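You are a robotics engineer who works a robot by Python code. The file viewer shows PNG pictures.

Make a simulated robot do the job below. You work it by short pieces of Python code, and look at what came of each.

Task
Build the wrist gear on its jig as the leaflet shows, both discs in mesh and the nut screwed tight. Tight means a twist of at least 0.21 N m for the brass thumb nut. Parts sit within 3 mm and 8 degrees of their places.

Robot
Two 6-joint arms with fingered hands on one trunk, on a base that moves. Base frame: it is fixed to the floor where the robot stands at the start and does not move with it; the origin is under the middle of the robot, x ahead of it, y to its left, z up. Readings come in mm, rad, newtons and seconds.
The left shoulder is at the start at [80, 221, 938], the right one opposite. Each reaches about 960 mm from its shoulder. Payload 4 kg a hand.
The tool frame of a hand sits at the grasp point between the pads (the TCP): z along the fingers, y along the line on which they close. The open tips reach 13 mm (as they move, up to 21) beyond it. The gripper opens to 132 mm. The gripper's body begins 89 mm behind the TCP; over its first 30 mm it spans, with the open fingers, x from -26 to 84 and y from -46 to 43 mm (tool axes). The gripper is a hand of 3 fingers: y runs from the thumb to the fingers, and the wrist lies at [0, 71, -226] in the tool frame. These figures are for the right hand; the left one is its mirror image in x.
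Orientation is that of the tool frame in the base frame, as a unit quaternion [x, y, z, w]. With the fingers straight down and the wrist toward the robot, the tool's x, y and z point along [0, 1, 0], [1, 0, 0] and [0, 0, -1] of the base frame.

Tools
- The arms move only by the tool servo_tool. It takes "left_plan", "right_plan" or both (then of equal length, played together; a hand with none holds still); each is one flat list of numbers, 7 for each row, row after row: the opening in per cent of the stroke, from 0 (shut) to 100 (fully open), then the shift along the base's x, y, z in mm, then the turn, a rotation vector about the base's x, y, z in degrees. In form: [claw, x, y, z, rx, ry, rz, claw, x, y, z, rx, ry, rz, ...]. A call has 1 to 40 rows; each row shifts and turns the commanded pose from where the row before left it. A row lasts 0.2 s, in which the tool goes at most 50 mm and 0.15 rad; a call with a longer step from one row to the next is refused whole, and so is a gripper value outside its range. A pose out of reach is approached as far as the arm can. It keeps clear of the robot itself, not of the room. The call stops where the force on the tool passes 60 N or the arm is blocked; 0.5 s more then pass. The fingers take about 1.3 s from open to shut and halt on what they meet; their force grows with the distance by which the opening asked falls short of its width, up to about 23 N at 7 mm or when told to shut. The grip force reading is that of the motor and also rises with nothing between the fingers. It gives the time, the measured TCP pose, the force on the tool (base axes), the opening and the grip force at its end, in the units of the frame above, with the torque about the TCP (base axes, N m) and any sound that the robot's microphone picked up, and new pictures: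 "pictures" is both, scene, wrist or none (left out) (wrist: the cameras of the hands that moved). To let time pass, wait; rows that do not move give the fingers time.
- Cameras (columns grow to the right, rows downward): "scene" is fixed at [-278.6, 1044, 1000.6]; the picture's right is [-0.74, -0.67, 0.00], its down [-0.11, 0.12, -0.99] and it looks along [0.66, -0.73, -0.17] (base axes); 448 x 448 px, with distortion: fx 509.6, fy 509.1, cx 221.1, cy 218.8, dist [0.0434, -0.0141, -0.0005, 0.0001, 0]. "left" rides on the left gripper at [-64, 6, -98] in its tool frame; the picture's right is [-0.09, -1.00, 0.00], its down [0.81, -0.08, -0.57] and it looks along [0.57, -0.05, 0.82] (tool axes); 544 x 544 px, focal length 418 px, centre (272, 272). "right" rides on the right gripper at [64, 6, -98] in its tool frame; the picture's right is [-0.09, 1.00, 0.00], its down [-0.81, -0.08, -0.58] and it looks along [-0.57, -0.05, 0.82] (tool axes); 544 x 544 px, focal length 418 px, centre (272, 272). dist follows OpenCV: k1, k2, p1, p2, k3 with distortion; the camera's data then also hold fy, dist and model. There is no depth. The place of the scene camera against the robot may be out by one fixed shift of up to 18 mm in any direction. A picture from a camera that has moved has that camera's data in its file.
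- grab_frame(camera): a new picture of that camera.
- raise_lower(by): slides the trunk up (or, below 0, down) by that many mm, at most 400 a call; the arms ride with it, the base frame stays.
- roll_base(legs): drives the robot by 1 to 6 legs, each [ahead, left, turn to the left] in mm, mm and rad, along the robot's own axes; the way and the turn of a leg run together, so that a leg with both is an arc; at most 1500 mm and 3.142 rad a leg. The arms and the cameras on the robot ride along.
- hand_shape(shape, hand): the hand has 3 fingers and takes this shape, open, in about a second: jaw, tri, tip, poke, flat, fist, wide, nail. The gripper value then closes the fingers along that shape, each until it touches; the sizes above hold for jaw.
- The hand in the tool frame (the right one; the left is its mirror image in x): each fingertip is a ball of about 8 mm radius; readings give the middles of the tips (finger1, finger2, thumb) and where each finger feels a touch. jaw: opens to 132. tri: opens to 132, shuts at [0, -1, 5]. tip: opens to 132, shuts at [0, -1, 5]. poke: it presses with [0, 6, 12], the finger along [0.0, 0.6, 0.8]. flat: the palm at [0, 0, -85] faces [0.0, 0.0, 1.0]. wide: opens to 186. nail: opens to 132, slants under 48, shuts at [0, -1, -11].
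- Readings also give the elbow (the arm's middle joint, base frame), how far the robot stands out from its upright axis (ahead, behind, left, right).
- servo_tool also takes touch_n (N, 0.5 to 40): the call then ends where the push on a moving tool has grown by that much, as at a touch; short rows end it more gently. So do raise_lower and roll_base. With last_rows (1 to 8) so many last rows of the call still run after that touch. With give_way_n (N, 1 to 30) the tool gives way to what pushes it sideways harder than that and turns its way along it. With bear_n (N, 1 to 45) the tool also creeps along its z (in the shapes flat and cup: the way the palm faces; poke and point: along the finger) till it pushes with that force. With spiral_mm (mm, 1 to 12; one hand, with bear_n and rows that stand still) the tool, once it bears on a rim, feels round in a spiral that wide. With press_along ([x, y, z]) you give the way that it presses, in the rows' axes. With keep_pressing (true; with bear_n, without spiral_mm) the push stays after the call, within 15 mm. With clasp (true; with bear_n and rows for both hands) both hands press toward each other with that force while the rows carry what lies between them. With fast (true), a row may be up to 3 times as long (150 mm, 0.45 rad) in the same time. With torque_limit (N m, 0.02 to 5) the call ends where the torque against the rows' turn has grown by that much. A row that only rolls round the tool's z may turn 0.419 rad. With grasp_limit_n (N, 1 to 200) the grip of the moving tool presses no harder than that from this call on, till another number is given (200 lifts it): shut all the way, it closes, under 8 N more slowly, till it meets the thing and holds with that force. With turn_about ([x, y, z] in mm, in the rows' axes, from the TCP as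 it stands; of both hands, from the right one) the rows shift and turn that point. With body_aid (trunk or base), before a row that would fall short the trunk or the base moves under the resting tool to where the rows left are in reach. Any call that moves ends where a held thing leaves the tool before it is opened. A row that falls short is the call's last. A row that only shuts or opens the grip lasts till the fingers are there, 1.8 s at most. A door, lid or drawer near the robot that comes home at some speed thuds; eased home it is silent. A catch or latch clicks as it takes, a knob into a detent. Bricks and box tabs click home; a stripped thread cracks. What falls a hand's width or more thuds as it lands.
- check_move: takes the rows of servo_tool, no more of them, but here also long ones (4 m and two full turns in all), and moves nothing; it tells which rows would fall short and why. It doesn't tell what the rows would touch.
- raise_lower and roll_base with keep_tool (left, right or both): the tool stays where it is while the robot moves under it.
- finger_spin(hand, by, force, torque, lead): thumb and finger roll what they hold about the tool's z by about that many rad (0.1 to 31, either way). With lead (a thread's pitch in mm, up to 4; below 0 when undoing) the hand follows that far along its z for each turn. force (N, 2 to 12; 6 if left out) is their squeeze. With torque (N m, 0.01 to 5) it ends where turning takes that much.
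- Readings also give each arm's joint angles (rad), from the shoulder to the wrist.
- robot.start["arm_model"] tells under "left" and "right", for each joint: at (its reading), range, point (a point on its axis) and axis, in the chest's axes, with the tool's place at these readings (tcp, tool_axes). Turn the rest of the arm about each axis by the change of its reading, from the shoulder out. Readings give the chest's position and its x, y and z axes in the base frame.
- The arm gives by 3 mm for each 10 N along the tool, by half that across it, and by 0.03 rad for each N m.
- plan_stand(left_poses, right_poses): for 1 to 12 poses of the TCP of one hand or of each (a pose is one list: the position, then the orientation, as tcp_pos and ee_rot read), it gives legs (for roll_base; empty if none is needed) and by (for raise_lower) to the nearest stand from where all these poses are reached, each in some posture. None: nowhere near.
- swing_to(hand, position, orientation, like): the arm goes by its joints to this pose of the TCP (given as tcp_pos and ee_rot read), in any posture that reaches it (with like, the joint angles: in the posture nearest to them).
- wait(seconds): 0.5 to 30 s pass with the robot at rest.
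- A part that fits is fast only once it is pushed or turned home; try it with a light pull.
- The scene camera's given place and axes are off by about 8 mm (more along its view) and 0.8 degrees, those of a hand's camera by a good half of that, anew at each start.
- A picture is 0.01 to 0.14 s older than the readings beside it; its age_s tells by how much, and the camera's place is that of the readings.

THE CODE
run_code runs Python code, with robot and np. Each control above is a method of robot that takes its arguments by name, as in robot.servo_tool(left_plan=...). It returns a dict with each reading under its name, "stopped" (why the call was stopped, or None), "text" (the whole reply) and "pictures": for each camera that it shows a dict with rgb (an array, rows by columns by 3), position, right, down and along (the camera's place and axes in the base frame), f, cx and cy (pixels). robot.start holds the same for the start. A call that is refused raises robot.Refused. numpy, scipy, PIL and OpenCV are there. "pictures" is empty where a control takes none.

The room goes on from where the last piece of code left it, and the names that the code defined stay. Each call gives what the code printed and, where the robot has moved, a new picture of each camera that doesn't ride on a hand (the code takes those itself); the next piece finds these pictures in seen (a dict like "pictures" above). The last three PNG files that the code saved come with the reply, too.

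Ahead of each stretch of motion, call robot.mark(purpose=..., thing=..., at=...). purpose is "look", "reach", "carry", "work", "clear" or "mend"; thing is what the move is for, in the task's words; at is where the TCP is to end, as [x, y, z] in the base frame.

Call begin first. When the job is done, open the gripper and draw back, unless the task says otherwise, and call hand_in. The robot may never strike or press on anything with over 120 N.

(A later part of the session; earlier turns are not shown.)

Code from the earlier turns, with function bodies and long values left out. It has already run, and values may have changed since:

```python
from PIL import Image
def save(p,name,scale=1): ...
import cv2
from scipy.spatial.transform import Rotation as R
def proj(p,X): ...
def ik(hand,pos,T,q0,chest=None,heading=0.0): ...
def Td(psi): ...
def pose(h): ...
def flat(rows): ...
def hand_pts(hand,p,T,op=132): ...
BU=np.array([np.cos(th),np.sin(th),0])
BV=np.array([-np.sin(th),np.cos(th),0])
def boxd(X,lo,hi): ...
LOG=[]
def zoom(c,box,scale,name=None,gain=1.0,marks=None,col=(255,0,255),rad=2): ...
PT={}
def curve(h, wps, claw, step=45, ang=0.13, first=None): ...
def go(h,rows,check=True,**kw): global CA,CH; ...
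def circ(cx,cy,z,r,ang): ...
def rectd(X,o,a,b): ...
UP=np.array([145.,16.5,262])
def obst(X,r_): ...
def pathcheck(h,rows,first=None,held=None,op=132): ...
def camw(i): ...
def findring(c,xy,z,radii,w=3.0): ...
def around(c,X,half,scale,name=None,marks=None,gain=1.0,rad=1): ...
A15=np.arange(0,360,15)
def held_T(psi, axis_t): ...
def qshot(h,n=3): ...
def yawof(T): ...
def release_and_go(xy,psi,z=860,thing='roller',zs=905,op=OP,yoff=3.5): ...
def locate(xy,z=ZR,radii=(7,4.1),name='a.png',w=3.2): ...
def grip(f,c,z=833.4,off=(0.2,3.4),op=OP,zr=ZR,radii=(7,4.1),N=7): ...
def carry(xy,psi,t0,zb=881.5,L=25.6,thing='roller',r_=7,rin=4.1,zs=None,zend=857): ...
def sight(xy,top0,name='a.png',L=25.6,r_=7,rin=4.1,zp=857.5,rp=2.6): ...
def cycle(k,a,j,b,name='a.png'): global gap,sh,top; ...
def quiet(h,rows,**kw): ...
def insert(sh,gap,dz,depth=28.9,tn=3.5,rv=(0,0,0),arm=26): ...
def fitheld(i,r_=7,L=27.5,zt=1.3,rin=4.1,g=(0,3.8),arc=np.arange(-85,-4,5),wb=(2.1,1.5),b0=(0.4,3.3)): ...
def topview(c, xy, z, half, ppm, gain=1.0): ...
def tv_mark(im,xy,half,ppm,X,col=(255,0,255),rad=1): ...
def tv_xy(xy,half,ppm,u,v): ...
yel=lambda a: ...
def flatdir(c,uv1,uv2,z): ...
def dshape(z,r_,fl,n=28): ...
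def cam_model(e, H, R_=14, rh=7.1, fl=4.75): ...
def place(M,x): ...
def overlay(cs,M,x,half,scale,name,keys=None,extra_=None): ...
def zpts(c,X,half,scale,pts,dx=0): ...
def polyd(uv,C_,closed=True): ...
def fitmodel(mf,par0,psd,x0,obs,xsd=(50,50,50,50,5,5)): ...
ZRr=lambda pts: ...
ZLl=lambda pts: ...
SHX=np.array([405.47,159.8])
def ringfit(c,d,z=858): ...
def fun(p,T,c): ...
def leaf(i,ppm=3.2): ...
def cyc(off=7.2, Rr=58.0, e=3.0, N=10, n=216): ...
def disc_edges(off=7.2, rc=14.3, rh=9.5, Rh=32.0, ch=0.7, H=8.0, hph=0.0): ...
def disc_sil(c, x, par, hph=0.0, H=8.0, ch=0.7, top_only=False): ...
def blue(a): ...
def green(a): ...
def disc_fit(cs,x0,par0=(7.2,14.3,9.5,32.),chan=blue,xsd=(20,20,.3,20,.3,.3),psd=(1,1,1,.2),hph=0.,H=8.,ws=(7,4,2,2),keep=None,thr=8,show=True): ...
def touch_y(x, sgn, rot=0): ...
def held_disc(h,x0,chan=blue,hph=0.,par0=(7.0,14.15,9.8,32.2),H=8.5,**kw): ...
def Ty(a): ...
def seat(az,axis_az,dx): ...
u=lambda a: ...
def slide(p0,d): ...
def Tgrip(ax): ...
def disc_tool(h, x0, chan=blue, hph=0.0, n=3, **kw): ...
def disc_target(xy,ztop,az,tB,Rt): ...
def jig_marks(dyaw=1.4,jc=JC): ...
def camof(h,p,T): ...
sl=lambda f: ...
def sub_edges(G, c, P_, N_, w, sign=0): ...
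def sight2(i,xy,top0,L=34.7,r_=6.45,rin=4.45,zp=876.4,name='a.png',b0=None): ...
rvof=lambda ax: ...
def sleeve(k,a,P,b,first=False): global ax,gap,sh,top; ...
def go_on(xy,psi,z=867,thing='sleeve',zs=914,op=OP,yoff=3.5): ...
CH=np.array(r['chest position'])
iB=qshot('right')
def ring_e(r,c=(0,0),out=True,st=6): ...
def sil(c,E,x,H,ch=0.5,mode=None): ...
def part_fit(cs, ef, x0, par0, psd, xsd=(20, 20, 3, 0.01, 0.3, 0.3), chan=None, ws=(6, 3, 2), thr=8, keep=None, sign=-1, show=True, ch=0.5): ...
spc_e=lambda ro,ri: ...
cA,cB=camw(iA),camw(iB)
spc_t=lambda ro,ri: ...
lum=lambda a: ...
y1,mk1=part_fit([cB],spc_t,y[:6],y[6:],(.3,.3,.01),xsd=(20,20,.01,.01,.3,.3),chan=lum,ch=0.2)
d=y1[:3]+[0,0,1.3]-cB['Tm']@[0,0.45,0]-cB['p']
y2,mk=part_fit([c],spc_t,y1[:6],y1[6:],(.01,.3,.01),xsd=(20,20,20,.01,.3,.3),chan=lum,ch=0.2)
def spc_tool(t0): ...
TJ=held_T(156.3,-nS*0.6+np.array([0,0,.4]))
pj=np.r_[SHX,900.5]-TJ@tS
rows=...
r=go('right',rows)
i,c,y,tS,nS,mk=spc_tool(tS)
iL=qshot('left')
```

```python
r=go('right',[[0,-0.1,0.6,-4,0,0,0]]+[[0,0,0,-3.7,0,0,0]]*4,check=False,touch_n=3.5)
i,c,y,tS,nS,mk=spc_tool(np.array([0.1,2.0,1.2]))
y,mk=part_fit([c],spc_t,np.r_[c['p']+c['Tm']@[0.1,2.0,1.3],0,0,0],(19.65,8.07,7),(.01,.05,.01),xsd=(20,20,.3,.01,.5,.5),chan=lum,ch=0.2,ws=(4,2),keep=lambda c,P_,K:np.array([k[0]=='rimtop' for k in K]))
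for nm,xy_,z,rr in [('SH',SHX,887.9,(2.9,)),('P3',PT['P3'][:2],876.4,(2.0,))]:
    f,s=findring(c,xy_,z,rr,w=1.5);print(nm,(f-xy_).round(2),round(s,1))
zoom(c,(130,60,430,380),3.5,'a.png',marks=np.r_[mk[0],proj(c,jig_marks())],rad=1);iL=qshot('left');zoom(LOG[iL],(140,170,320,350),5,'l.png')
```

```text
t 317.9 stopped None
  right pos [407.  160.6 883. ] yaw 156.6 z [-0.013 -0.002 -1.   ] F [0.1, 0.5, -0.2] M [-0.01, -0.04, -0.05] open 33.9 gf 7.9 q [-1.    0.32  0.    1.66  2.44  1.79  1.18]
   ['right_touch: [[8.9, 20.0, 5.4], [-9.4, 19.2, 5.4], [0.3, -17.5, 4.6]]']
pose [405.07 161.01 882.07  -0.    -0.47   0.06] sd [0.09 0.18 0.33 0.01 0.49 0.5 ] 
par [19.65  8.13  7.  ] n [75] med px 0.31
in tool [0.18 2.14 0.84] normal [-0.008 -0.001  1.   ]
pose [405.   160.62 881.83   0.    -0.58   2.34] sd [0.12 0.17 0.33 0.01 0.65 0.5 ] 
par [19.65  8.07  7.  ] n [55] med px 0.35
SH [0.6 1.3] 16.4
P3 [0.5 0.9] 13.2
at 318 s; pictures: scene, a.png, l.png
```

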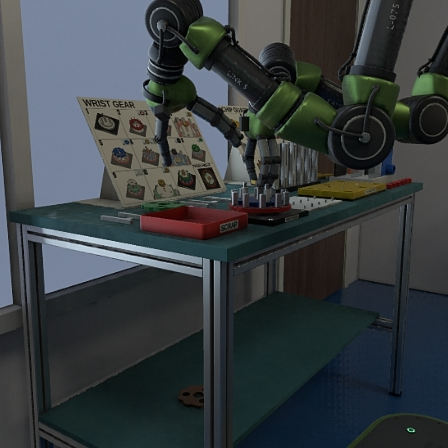

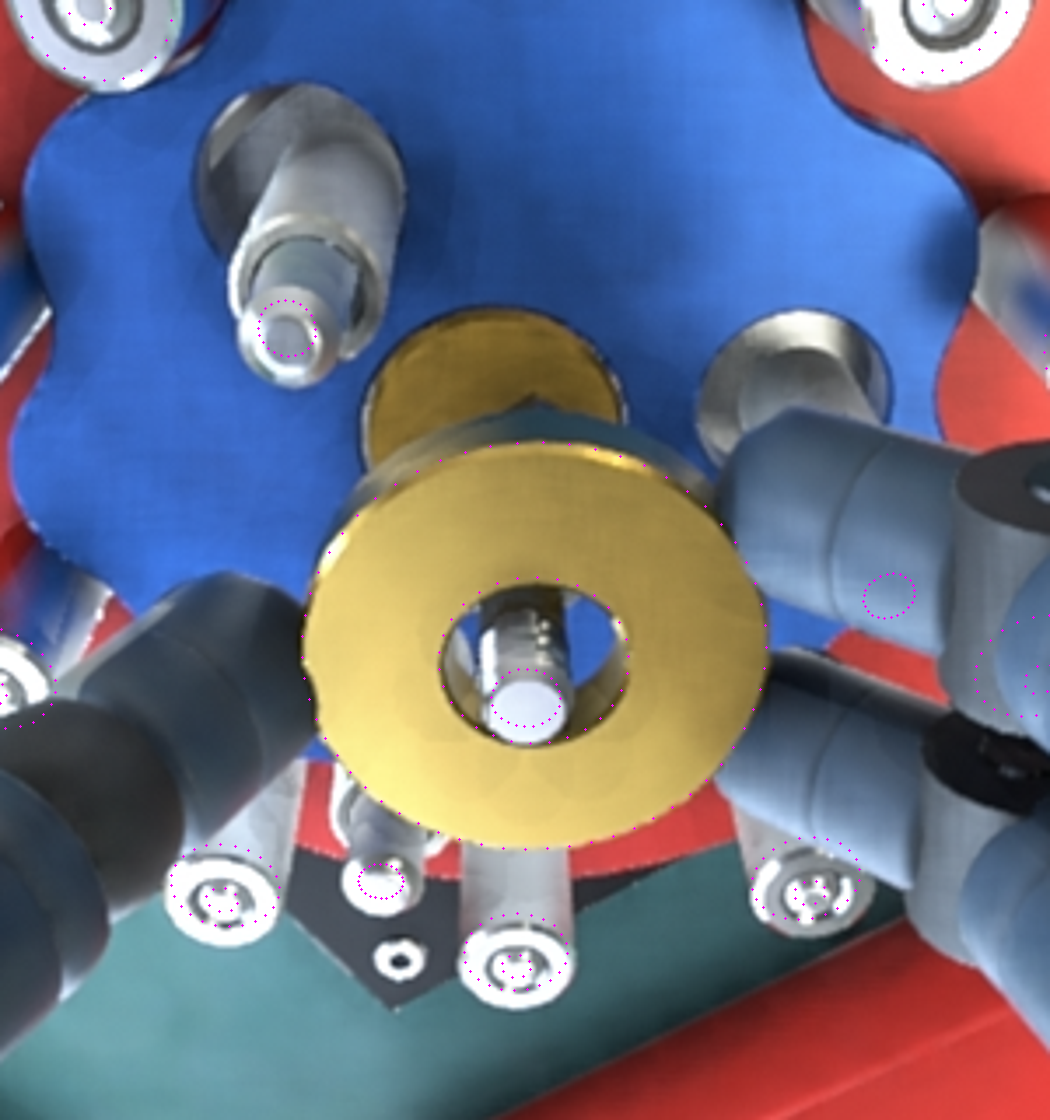

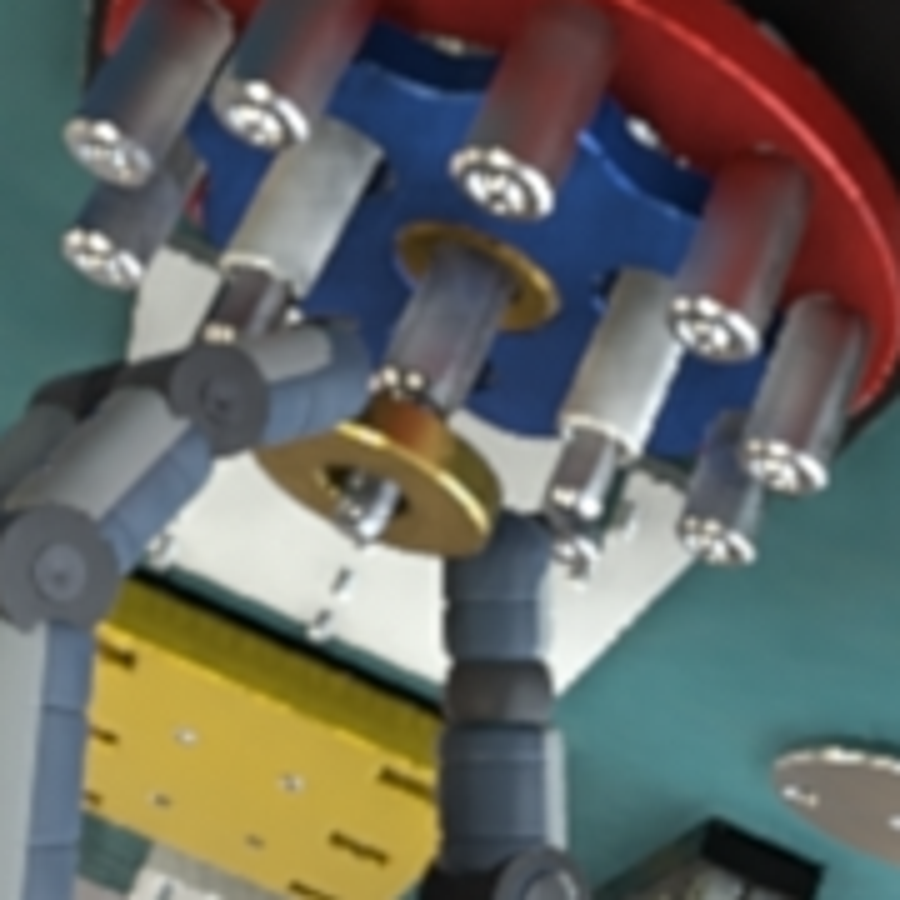

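```python
r=go('right',[[0,0.9,-0.1,-2,0,0,0]],check=False)
i,c,y,tS,nS,mk=spc_tool(np.array([0.1,2.0,1.2]));f,s=findring(c,SHX,887.9,(2.9,),w=2);print('thread',f,'spacer',y[:2],'off',(f-y[:2]).round(2))
if np.linalg.norm(f-y[:2])<0.8:
    robot.mark(purpose='clear',thing='brass spacer',at=[407,160,905])
    r=go('right',[[34,0,0,0,0,0,0]],check=False);i=qshot('right')
zoom(LOG[i],(130,60,430,380),3.5,'a.png');iL=qshot('left');zoom(LOG[iL],(140,170,320,350),5,'l.png')
```

```text
t 318.4 stopped None
  right pos [406.8 160.  881. ] yaw 156.6 z [-0.013 -0.002 -1.   ] F [0.4, -0.4, -1.0] M [-0.02, 0.0, 0.04] open 33.9 gf 7.4 q [-1.    0.32  0.    1.65  2.44  1.78  1.18]
   ['right_touch: [[8.9, 20.4, 5.9], [-9.5, 18.9, 5.1], [0.0, -18.1, 4.3]]']
pose [405.35 160.57 880.24  -0.    -0.44   0.  ] sd [0.1  0.18 0.32 0.01 0.47 0.45] 
par [19.65  8.14  7.  ] n [73] med px 0.25
in tool [0.2  2.15 0.81] normal [-0.008 -0.     1.   ]
thread [405.67 160.9 ] spacer [405.35310686 160.57134222] off [0.32 0.33]
t 319.5 stopped None
  right pos [407.2 159.7 881.2] yaw 156.6 z [-0.013 -0.002 -1.   ] F [0.7, -1.0, -0.4] M [-0.01, 0.0, 0.03] open 43.0 gf 0.0 q [-1.    0.32  0.    1.65  2.44  1.78  1.18]
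   ['left_mean force: [-0.17, 0.05, 0.01]', 'right_mean force: [0.07, -0.43, -0.26]', 'right_touch: [[5.2, 34.1, 4.3], -, -]']
at 320 s; pictures: scene, a.png, l.png
```

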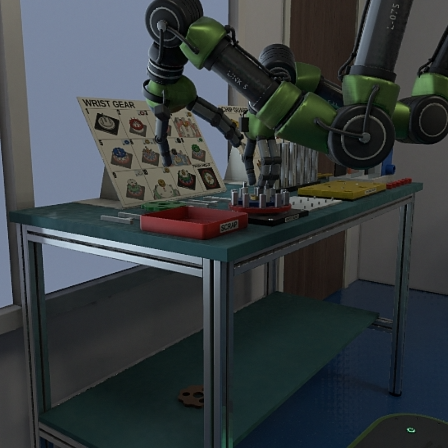

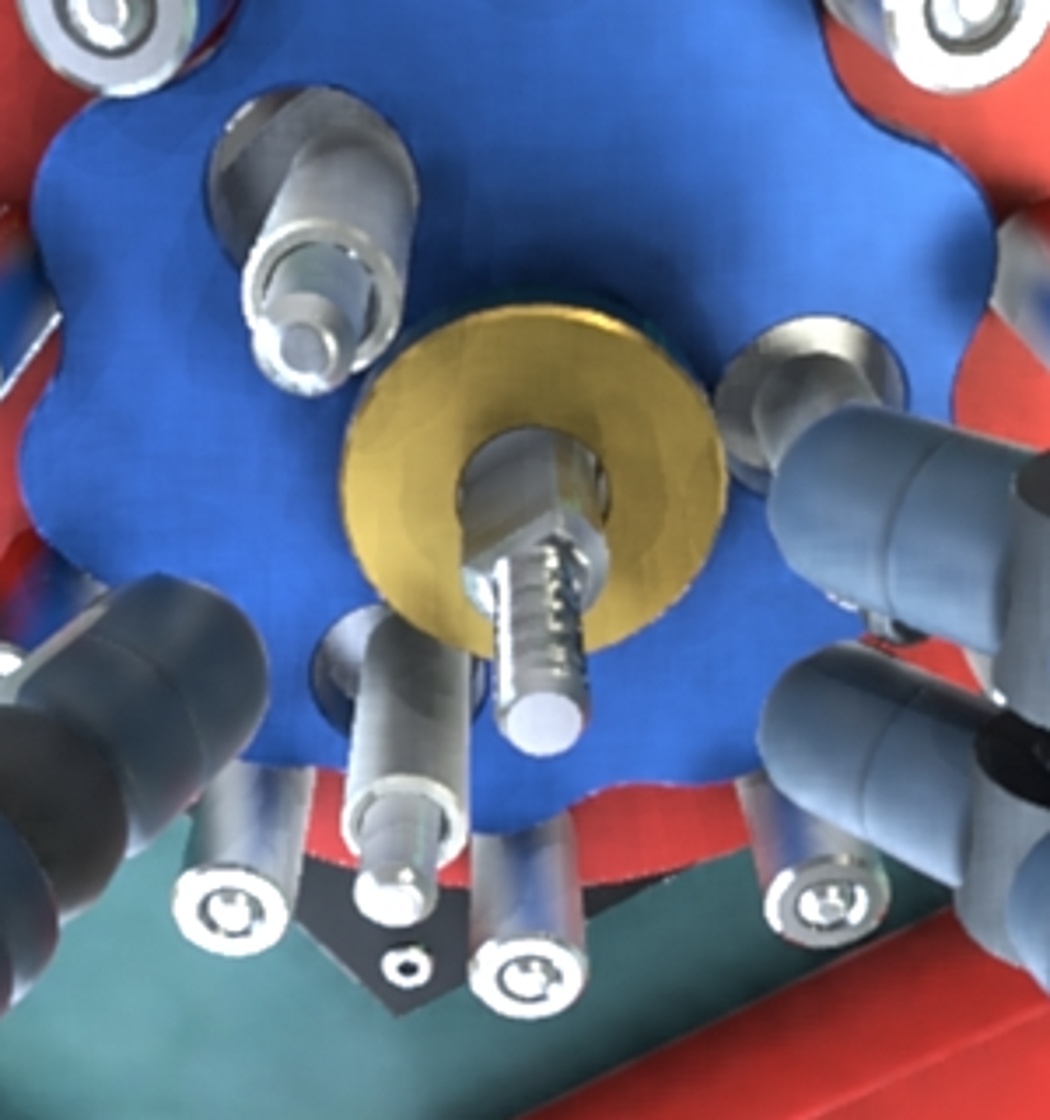

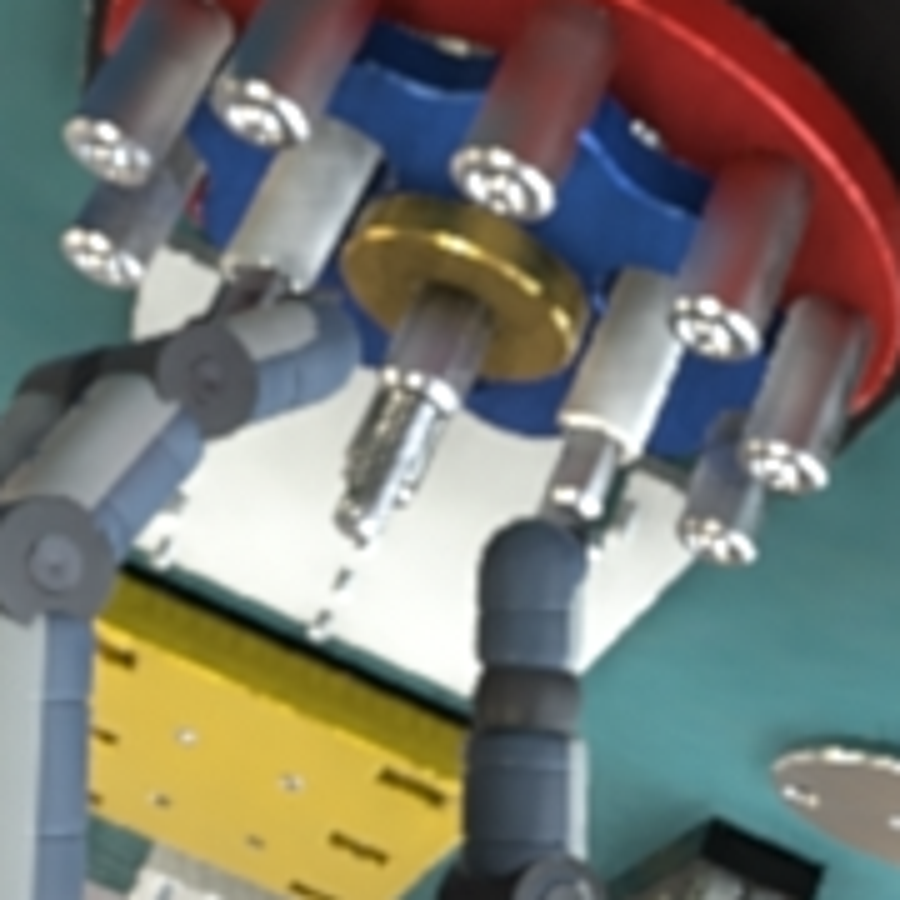

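```python
c=camw(i);y,mk=part_fit([c],spc_t,[405.5,160,845,0,0,0],(19.65,8.07,7),(.01,.05,.01),xsd=(20,20,20,.01,.5,.5),chan=lum,ch=0.2,ws=(5,3,2),keep=lambda c,P_,K:np.array([k[0]=='rimtop' for k in K]))
BK=np.array([703.8,-259.2,817]);NT=np.array([733.5,-355,812.5])
def views(X,n=6):
    sc=[]
    for j,c in enumerate(LOG):
        if c.get('hand') is None: continue
        d=X-np.array(c['position'])
        if d@c['along']<50: continue
        uv=proj(c,X)[0]
        if 15<uv[0]<530 and 15<uv[1]<530: sc.append((round(np.linalg.norm(d)),j,c['hand'],uv.round()))
    return sorted(sc,key=lambda s:s[0])[:n]
vs=views(BK,8);print(vs)
ims=[topview(camw(v[1]),BK[:2],817,25,7,gain=2.5) for v in vs]
Image.fromarray(np.concatenate([np.concatenate(ims[:4],1),np.concatenate(ims[4:8],1)],0)).save('a.png')
```

```text
pose [404.46 159.54 849.34   0.     0.22   0.18] sd [0.08 0.15 0.36 0.01 0.49 0.45] 
par [19.65  8.07  7.  ] n [55] med px 0.21
[(314, 73, 'right', array([478., 238.])), (760, 7, 'left', array([317., 384.])), (760, 9, 'left', array([317., 384.])), (779, 13, 'left', array([342., 395.])), (779, 23, 'left', array([341., 396.])), (779, 25, 'left', array([341., 396.])), (780, 2, 'left', array([341., 396.])), (780, 5, 'left', array([342., 396.]))]
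at 320 s; pictures: a.png
```

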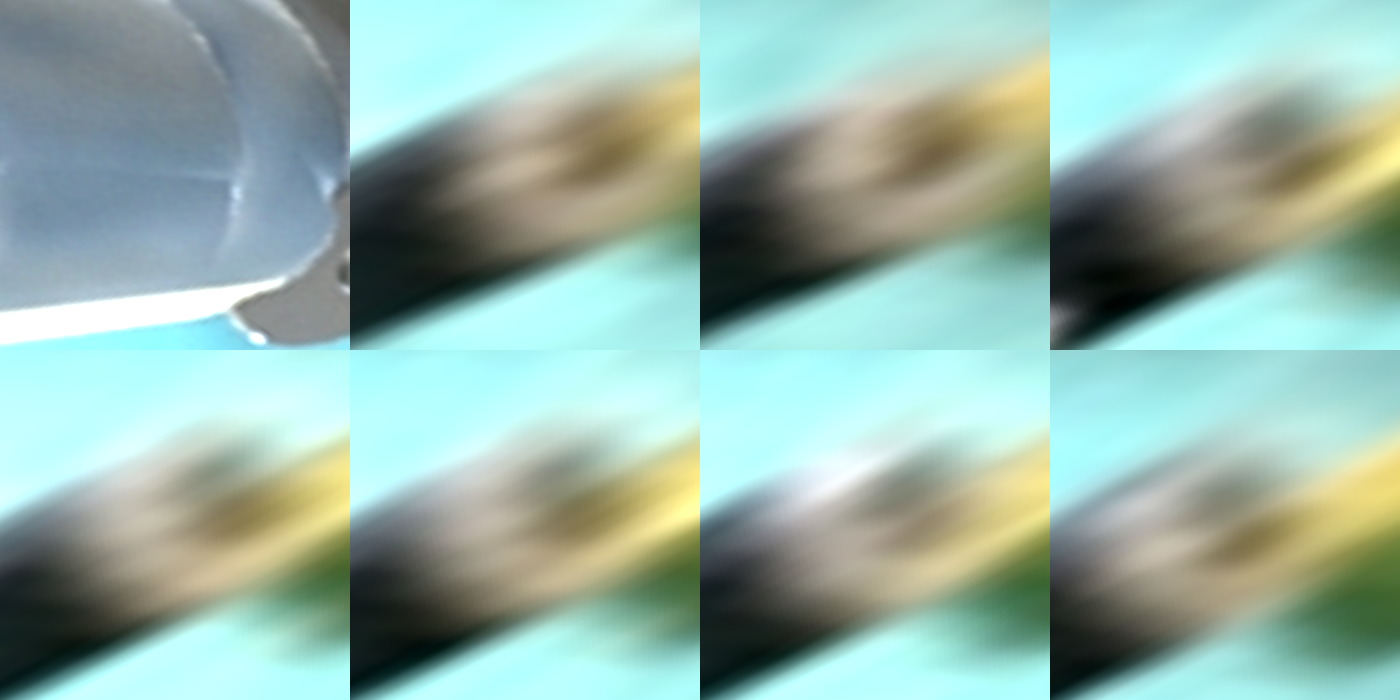

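```python
cl=camw(iL);a=np.arange(0,360,6)
mk=np.r_[circ(*SHX,838.3,20,a),circ(*SHX,845.3,20,a),circ(*SHX,864,7,A15),circ(*SHX,887.9,3.5,A15),circ(*PT['P1'][:2],864,6.4,A15),circ(*PT['P2'][:2],864,6.4,A15),circ(*PT['P1'][:2],876.4,3,A15)]
zoom(cl,(170,195,290,295),9,'a.png',1.1,proj(cl,mk),rad=1);zoom(c,(180,120,400,330),5,'b.png',1.0,proj(c,mk),rad=1)
```

```text
at 320 s; pictures: a.png, b.png
```

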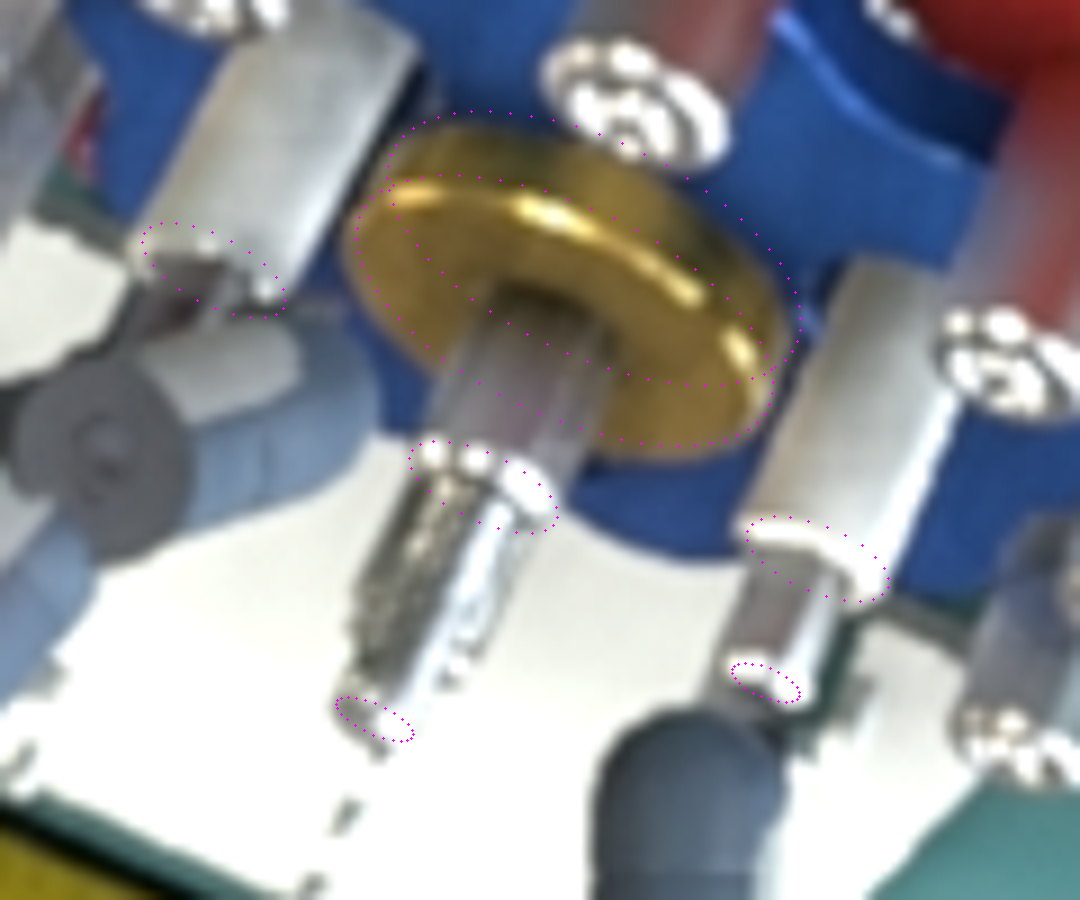

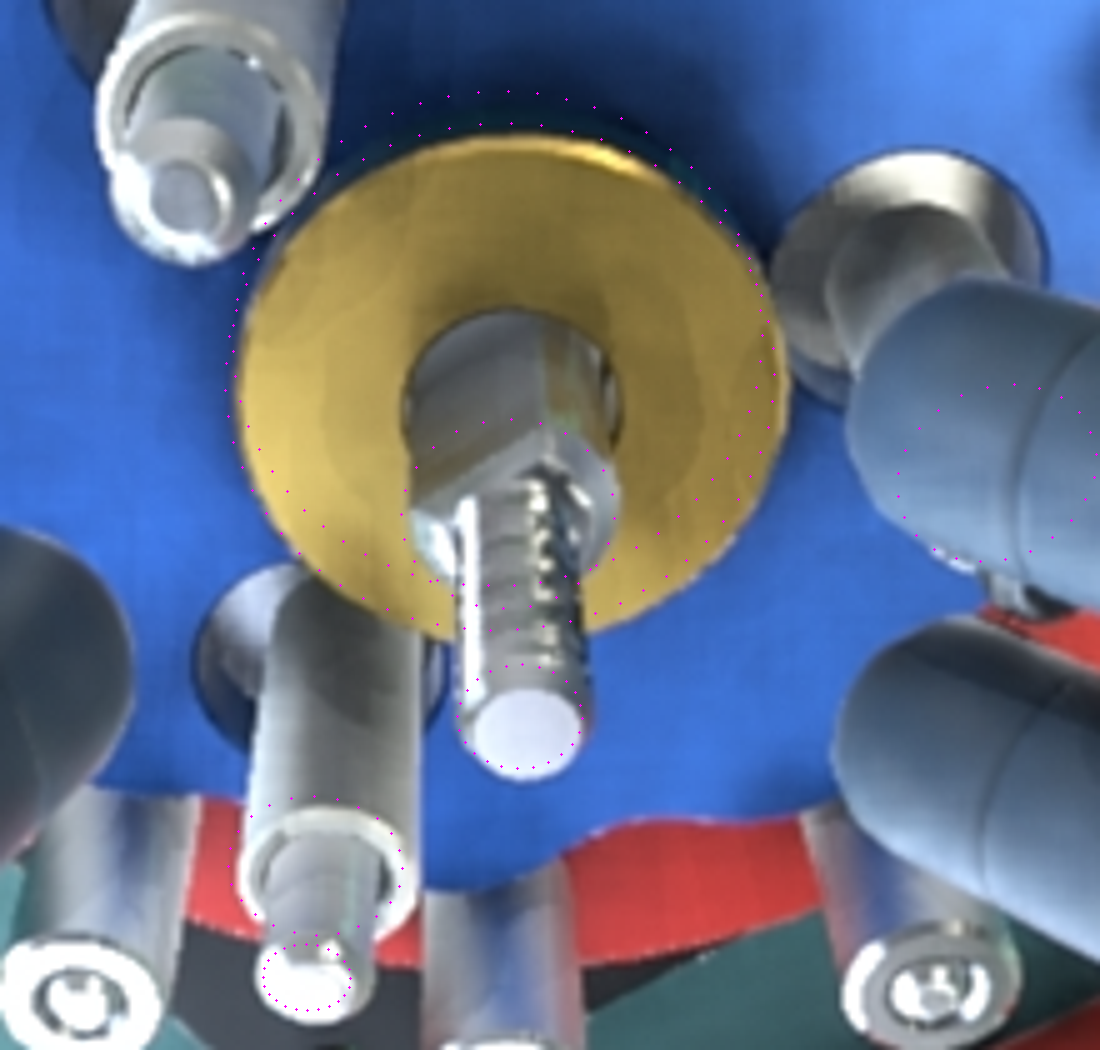

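```python
def clear_at(p,T,op,h='right'):
    X,rr=hand_pts(h,np.array(p,float),T,op);out={}
    for k in range(len(X)):
        for n,v in obst(X[k:k+1],rr[k:k+1]).items():
            if n not in out or v<out[n][0]: out[n]=(v,k)
    return out
for psi in range(90,200,10):
    q,e=ik('right',np.r_[BK[:2],818],Td(psi),[0,0.5,0,1,2.6,1,0.8],CH)
    print(psi,clear_at([*BK[:2],818],Td(psi),40),clear_at([*BK[:2],880],Td(psi),40)['rack'],q.round(2),round(e,1))
for j in (73,74,75,76): print(j,LOG[j]['hand'],LOG[j]['tcp'].round(),round(yawof(LOG[j]['T'])))
vs=views(np.array([640,-250,950.]),30);print(vs[:12])
save(LOG[vs[0][1]],'a.png',2)
```

```text
90 {'leaf': (104, 3), 'chip': (49, 2), 'rack': (-25, 8)} (-3, 8) [-0.05  0.76  0.    0.74  2.45  1.55  1.66] 0.0
100 {'leaf': (107, 3), 'chip': (44, 2), 'rack': (-25, 8)} (-3, 8) [-0.05  0.7   0.    0.85  2.45  1.47  1.49] 0.0
110 {'leaf': (110, 1), 'chip': (40, 2), 'rack': (-25, 8)} (-3, 8) [-0.05  0.65  0.    0.94  2.47  1.39  1.33] 0.0
120 {'leaf': (110, 9), 'chip': (35, 2), 'rack': (-25, 8)} (-3, 8) [-0.04  0.61  0.    1.01  2.51  1.3   1.16] 0.0
130 {'leaf': (106, 9), 'chip': (31, 2), 'rack': (-22, 8)} (-3, 8) [-0.03  0.57  0.    1.07  2.58  1.22  0.98] 0.0
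140 {'leaf': (104, 9), 'chip': (29, 2), 'rack': (-16, 8)} (-1, 8) [-0.01  0.54  0.    1.12  2.66  1.14  0.8 ] 0.0
150 {'leaf': (104, 9), 'chip': (27, 2), 'rack': (-8, 8)} (0, 5) [0.   0.51 0.   1.16 2.77 1.08 0.59] 0.0
160 {'leaf': (106, 9), 'chip': (27, 2), 'rack': (-4, 5)} (-4, 5) [0.01 0.5  0.   1.19 2.86 1.03 0.41] 5.2
170 {'leaf': (111, 9), 'chip': (28, 2), 'rack': (-6, 5)} (-6, 5) [-0.01  0.49  0.    1.19  2.86  1.    0.28] 24.0
180 {'leaf': (117, 9), 'chip': (31, 2), 'rack': (-8, 5)} (-8, 5) [-0.03  0.48  0.    1.19  2.86  0.97  0.16] 43.3
190 {'leaf': (124, 9), 'chip': (35, 2), 'rack': (-8, 5)} (-8, 5) [-0.05  0.48  0.    1.18  2.86  0.95  0.04] 62.8
73 right [ 727. -415.  961.] 133
74 left [391. 321. 957.] 196
75 right [ 730. -424.  833.] 136
76 left [390. 320. 958.] 196
[(711, 7, 'left', array([259., 448.])), (711, 9, 'left', array([259., 448.])), (726, 13, 'left', array([288., 459.])), (727, 17, 'left', array([288., 459.])), (727, 19, 'left', array([288., 459.])), (727, 21, 'left', array([288., 459.])), (727, 23, 'left', array([286., 461.])), (727, 25, 'left', array([286., 461.])), (728, 2, 'left', array([287., 460.])), (728, 5, 'left', array([288., 461.])), (728, 74, 'left', array([292., 446.])), (728, 76, 'left', array([291., 447.]))]
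at 320 s; pictures: a.png
```

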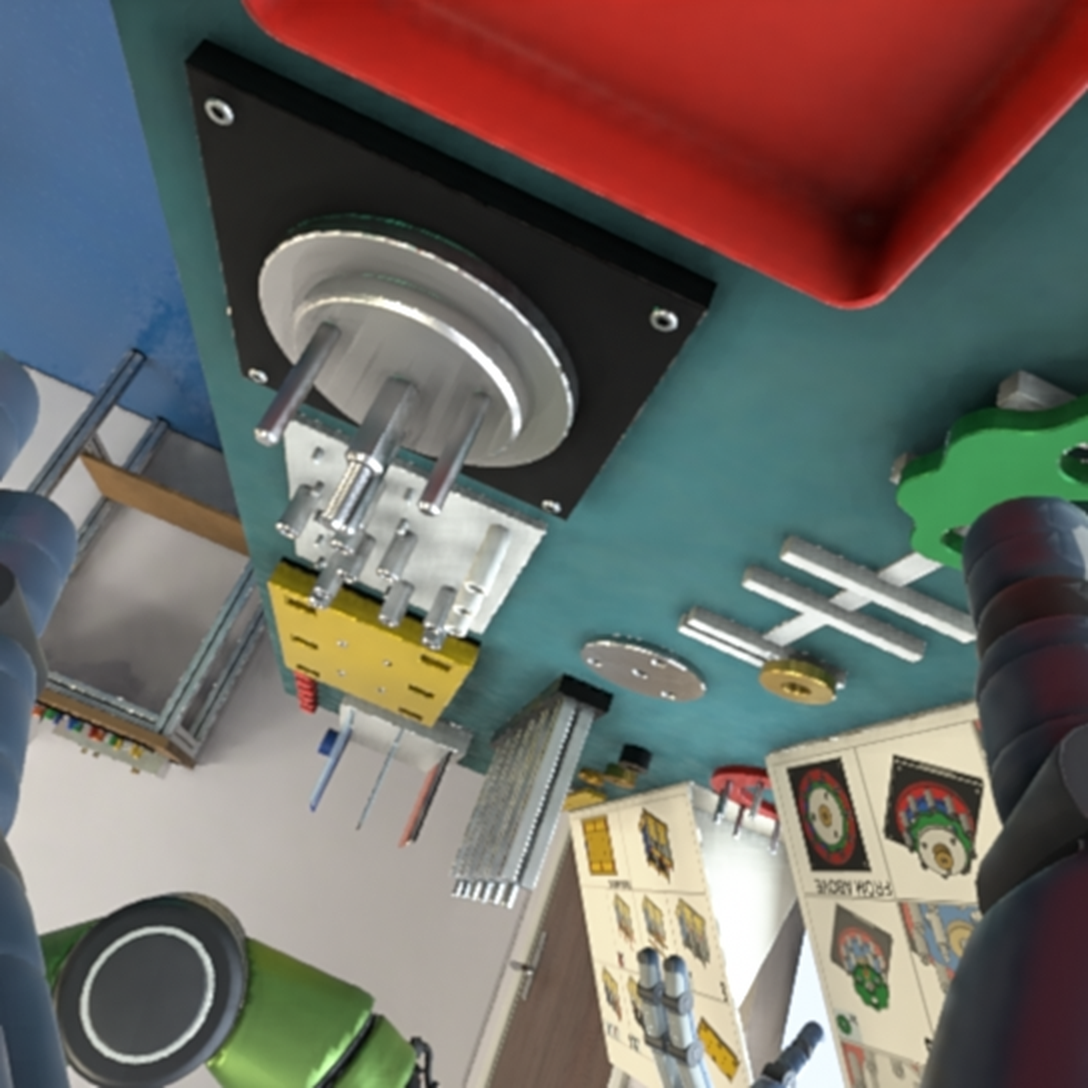

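```python
def boxm(u0,u1,v0,v1,z0,z1,n=12):
    P_=[]
    for a in (u0,u1):
        for b in (v0,v1): P_+=[np.array([587,-152,0])+a*BU+b*BV+[0,0,z] for z in np.linspace(z0,z1,n)]
    for z in (z0,z1):
        for b in (v0,v1): P_+=[np.array([587,-152,z])+a*BU+b*BV for a in np.linspace(u0,u1,5)]
    return np.array(P_)
ims=[]
for j in (91,iL,122):
    c_=camw(j);print(j,LOG[j]['hand'])
    ims.append(around(c_,np.array([610,-170,880.]),65,7,None,proj(c_,boxm(0,44,-5,0,801,961))))
Image.fromarray(np.concatenate(ims[:2],1)).save('a.png')
c_=camw(104);Image.fromarray(np.concatenate([zoom(c_,(0,0,100,100),8,None,1.6,proj(c_,boxm(0,44,-20,0,801,815)),rad=1),topview(c_,(600,-160),815,40,10,1.6)],1)).save('b.png')
print(LOG[141]['hand'],len(LOG))
jj=[j for j in range(len(LOG)) if LOG[j].get('hand')=='left' and abs(LOG[j]['tcp'][2]-955)<4 and j>120][0];c_=camw(jj)
pr_,Tr_=LOG[iB]['tcp'],LOG[iB]['T'];X,rr=hand_pts('right',pr_,Tr_,55)
im=zoom(c_,(260,330,440,544),5,None,1.2)
for x_,r_ in zip(X,rr):
    uv=proj(c_,x_)[0];cv2.circle(im,(int((uv[0]-260)*5),int((uv[1]-330)*5)),int(5*418*r_/((x_-c_['position'])@c_['along'])),(255,0,255),1)
Image.fromarray(im).save('c.png')
```

```text
91 left
156 left
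122 right
right 157
at 320 s; pictures: a.png, b.png, c.png
```

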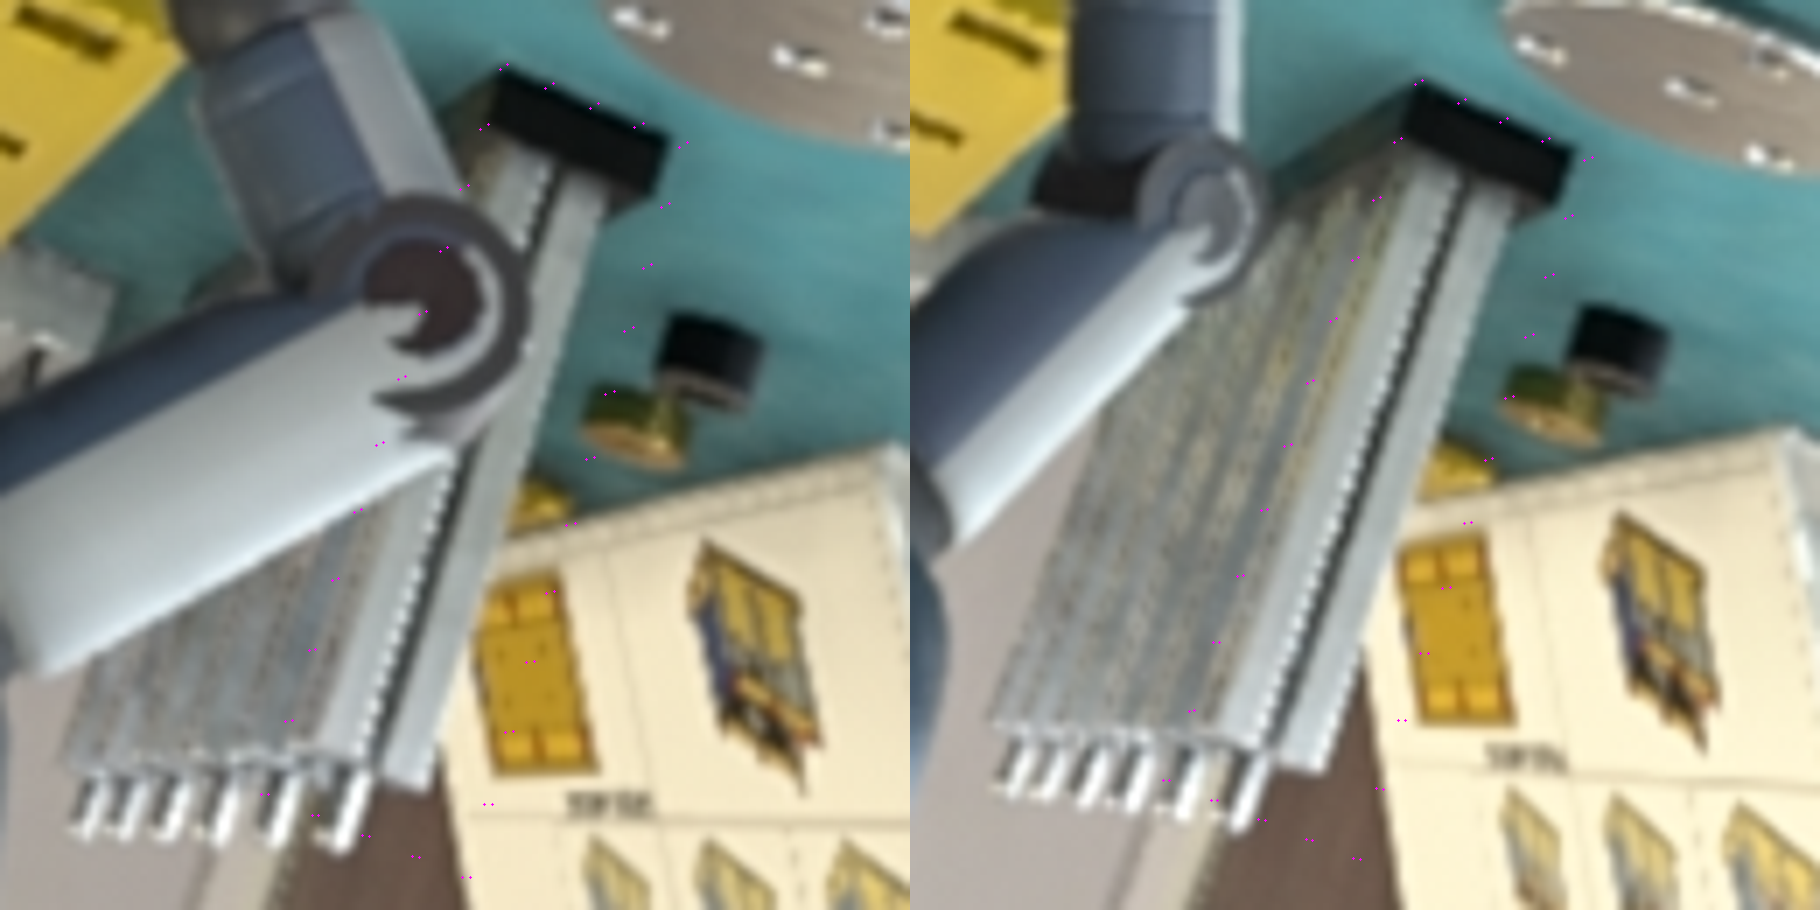

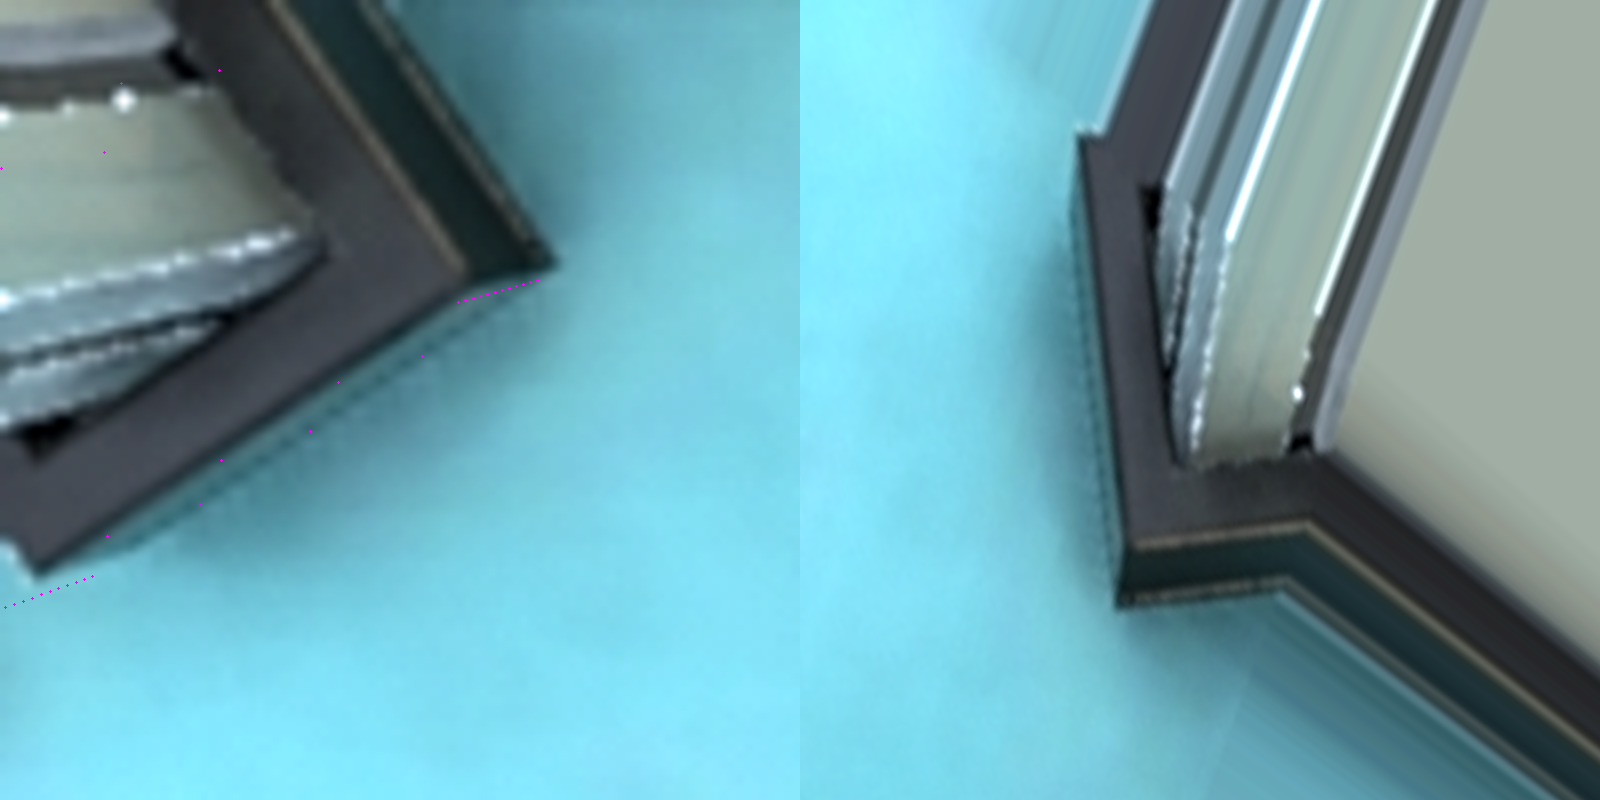

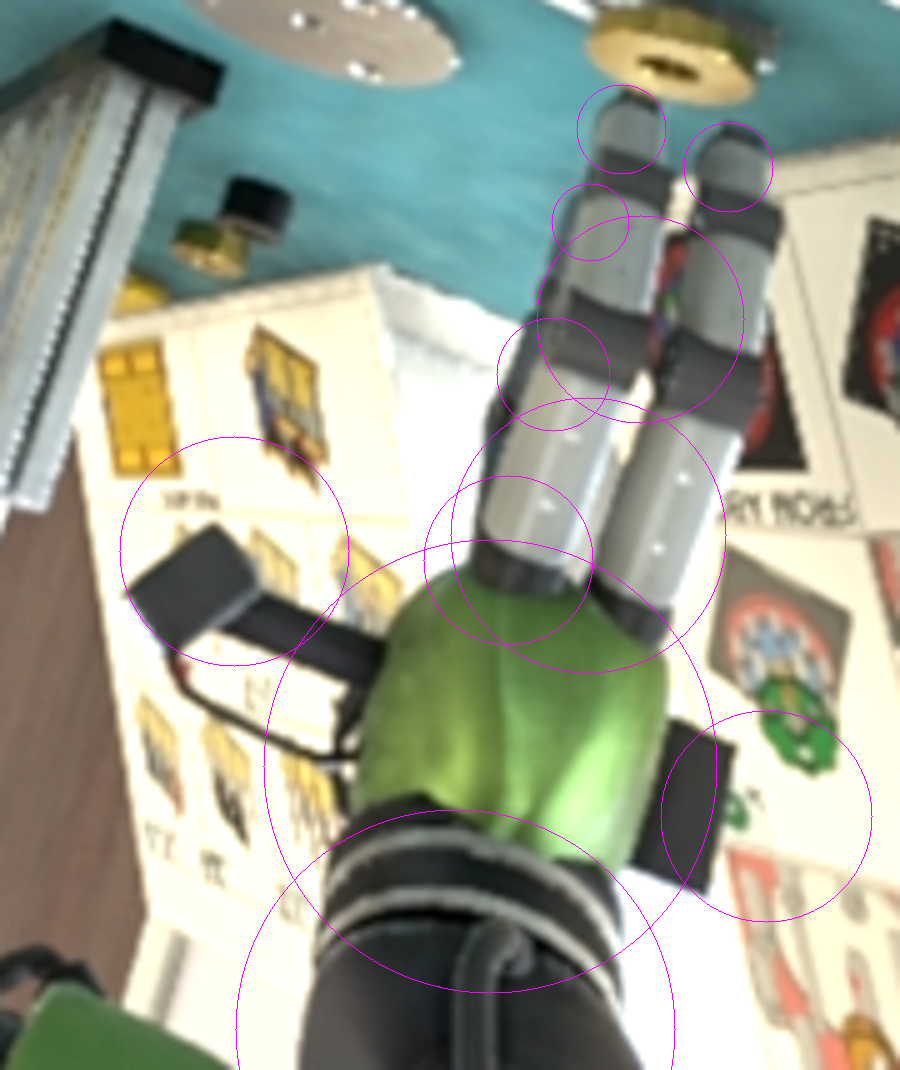

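```python
def obst(X,r_):
    d={}
    d['leaf']=(rectd(X,np.array([740,-113,803.]),BV*420,UP)-r_).min()
    d['chip']=(rectd(X,np.array([762,-286,803.]),-BV*420,UP)-r_).min()
    B=np.stack([(X-[587,-152,0])@BU,(X-[587,-152,0])@BV,X[:,2]],1)
    d['rack']=min((boxd(B,(6,-290,800),(34,-5,950))-r_).min(),(boxd(B,(0,-290,800),(42,0,815))-r_).min(),(boxd(B,(15,-290,800),(25,-10,964))-r_).min())
    return {k:round(v) for k,v in d.items()}
def hand_pts(hand,p,T,op=132):
    s=1 if hand=='right' else -1;h=op/2+9
    L=[((12,h,5),9),((-12,h,5),9),((0,-h,4),9),((12,h+17,-9),11),((-12,h+17,-9),11),((0,-h-13,-13),11),((12,h*.6+35,-41),12),((-12,h*.6+35,-41),12),((0,-h*.6-37,-42),12),((12,34,-85),14),((-12,34,-85),14),((0,-32,-84),14),((0,0,-122),44),((70*s,6,-107),23),((-40*s,6,-135),22),((0,26,-172),42),((0,71,-226),55)]
    return np.array([p+T@np.array(a,float) for a,_ in L]),np.array([b for _,b in L],float)
def lean(psi,th,az=6.5): return R.from_rotvec(np.radians(th)*np.r_[u(az+90),0]).as_matrix()@Td(psi)
for psi in (130,140,150,155,160):
  for th in (0,7,10):
    T=lean(psi,th);q,e=ik('right',np.r_[BK[:2],818],T,[0,0.5,0,1,2.6,1,0.8],CH)
    print(psi,th,clear_at([*BK[:2],818],T,40),q.round(2),round(e,1))
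p,T=pose('right');TK=lean(150,7)
rows=curve('right',[(np.r_[p[:2],903],T),(np.array([440,140,910.]),Td(155)),(np.array([600,10,900.]),Td(148)),(np.array([695,-140,900.]),lean(148,4)),(np.array([712,-235,885.]),TK),(np.r_[BK[:2],817]-TK[:,2]*48,TK)],32,step=40)
pathcheck('right',rows,op=42);print(robot.check_move(right_plan=flat(rows))['text'])
```

```text
130 0 {'leaf': (109, 4), 'chip': (30, 5), 'rack': (-15, 13)} [-0.03  0.57  0.    1.07  2.58  1.22  0.98] 0.0
130 7 {'leaf': (109, 4), 'chip': (28, 5), 'rack': (-1, 13)} [-0.03  0.67  0.    0.9   2.57  1.27  0.95] 0.0
130 10 {'leaf': (109, 4), 'chip': (27, 5), 'rack': (5, 13)} [-0.03  0.72  0.    0.81  2.57  1.28  0.95] 0.0
140 0 {'leaf': (116, 4), 'chip': (25, 5), 'rack': (-8, 13)} [-0.01  0.54  0.    1.12  2.66  1.14  0.8 ] 0.0
140 7 {'leaf': (114, 14), 'chip': (22, 5), 'rack': (5, 13)} [-0.02  0.64  0.    0.97  2.66  1.2   0.77] 0.0
140 10 {'leaf': (110, 14), 'chip': (21, 5), 'rack': (11, 13)} [-0.02  0.68  0.    0.89  2.66  1.22  0.76] 0.0
150 0 {'leaf': (124, 4), 'chip': (22, 5), 'rack': (0, 13)} [0.   0.51 0.   1.16 2.77 1.08 0.59] 0.0
150 7 {'leaf': (114, 14), 'chip': (18, 8), 'rack': (14, 6)} [-0.    0.61  0.    1.02  2.77  1.15  0.57] 0.0
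150 10 {'leaf': (110, 14), 'chip': (16, 8), 'rack': (17, 3)} [-0.    0.65  0.    0.94  2.77  1.17  0.56] 0.0
155 0 {'leaf': (126, 14), 'chip': (21, 5), 'rack': (5, 13)} [0.01 0.51 0.   1.18 2.83 1.05 0.49] 0.0
155 7 {'leaf': (115, 14), 'chip': (16, 8), 'rack': (12, 6)} [0.01 0.6  0.   1.04 2.83 1.12 0.47] 0.0
155 10 {'leaf': (111, 14), 'chip': (14, 8), 'rack': (15, 6)} [0.01 0.64 0.   0.96 2.82 1.15 0.46] 0.0
160 0 {'leaf': (127, 14), 'chip': (21, 5), 'rack': (6, 6)} [0.01 0.5  0.   1.19 2.86 1.03 0.41] 5.2
160 7 {'leaf': (116, 14), 'chip': (15, 8), 'rack': (11, 6)} [0.01 0.59 0.   1.05 2.86 1.11 0.38] 4.3
160 10 {'leaf': (112, 14), 'chip': (13, 8), 'rack': (14, 6)} [0.01 0.64 0.   0.98 2.86 1.13 0.37] 3.7
[420. 152. 908.] {'leaf': 266, 'chip': 517, 'rack': 299}
[453. 131. 910.] {'leaf': 241, 'chip': 482, 'rack': 267}
[485. 109. 908.] {'leaf': 215, 'chip': 445, 'rack': 236}
[515.  87. 906.] {'leaf': 190, 'chip': 409, 'rack': 205}
[545.  63. 903.] {'leaf': 166, 'chip': 373, 'rack': 171}
[574.  37. 901.] {'leaf': 143, 'chip': 336, 'rack': 138}
[600.  10. 900.] {'leaf': 122, 'chip': 300, 'rack': 106}
[625. -20. 900.] {'leaf': 104, 'chip': 263, 'rack': 74}
[649. -50. 900.] {'leaf': 86, 'chip': 225, 'rack': 46}
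[670. -83. 900.] {'leaf': 70, 'chip': 187, 'rack': 30}
[ 687. -117.  900.] {'leaf': 62, 'chip': 148, 'rack': 35}
[ 699. -155.  900.] {'leaf': 75, 'chip': 111, 'rack': 22}
[ 707. -191.  895.] {'leaf': 96, 'chip': 78, 'rack': 24}
[ 712. -228.  887.] {'leaf': 112, 'chip': 50, 'rack': 25}
[ 710. -259.  865.] {'leaf': 126, 'chip': 35, 'rack': 19}
every row is in reach
right fingertips at the last pose, as now bent (base frame): [[678.0, -254.0, 863.0], [690.0, -233.0, 861.0], [737.0, -275.0, 857.0]]
at 320 s; pictures: scene
```

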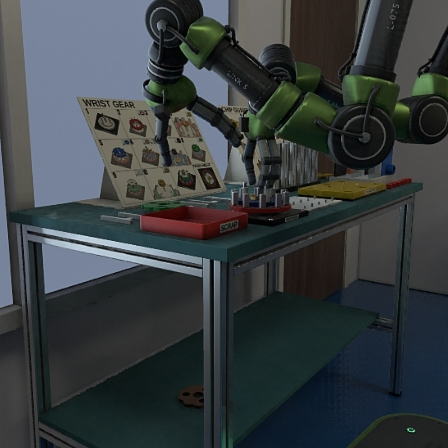

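```python
p,T=pose('right')
rows=[[34,0,0,20,0,0,0]]+curve('right',[(np.array([440,140,910.]),Td(155)),(np.array([600,10,900.]),Td(148)),(np.array([697,-140,900.]),lean(148,4)),(np.array([712,-235,885.]),TK),(np.r_[BK[:2],817]-TK[:,2]*48,TK)],32,step=36,first=(p+[0,0,20],T))
robot.mark(purpose='reach',thing='black cam',at=[704,-259,818])
r=go('right',rows)
iK=qshot('right');c=camw(iK);save(c,'r.png',2);around(c,BK,70,7,'a.png',gain=2.0)
```

```text
t 323.5 stopped None
  right pos [ 708.1 -259.7  862.4] yaw 149.4 z [-0.122 -0.012 -0.992] F [-0.1, -0.3, -0.6] M [-0.01, 0.0, 0.02] open 42.9 gf 0.1 q [0.   0.62 0.   1.14 2.78 1.27 0.53]
at 324 s; pictures: scene, r.png, a.png
```

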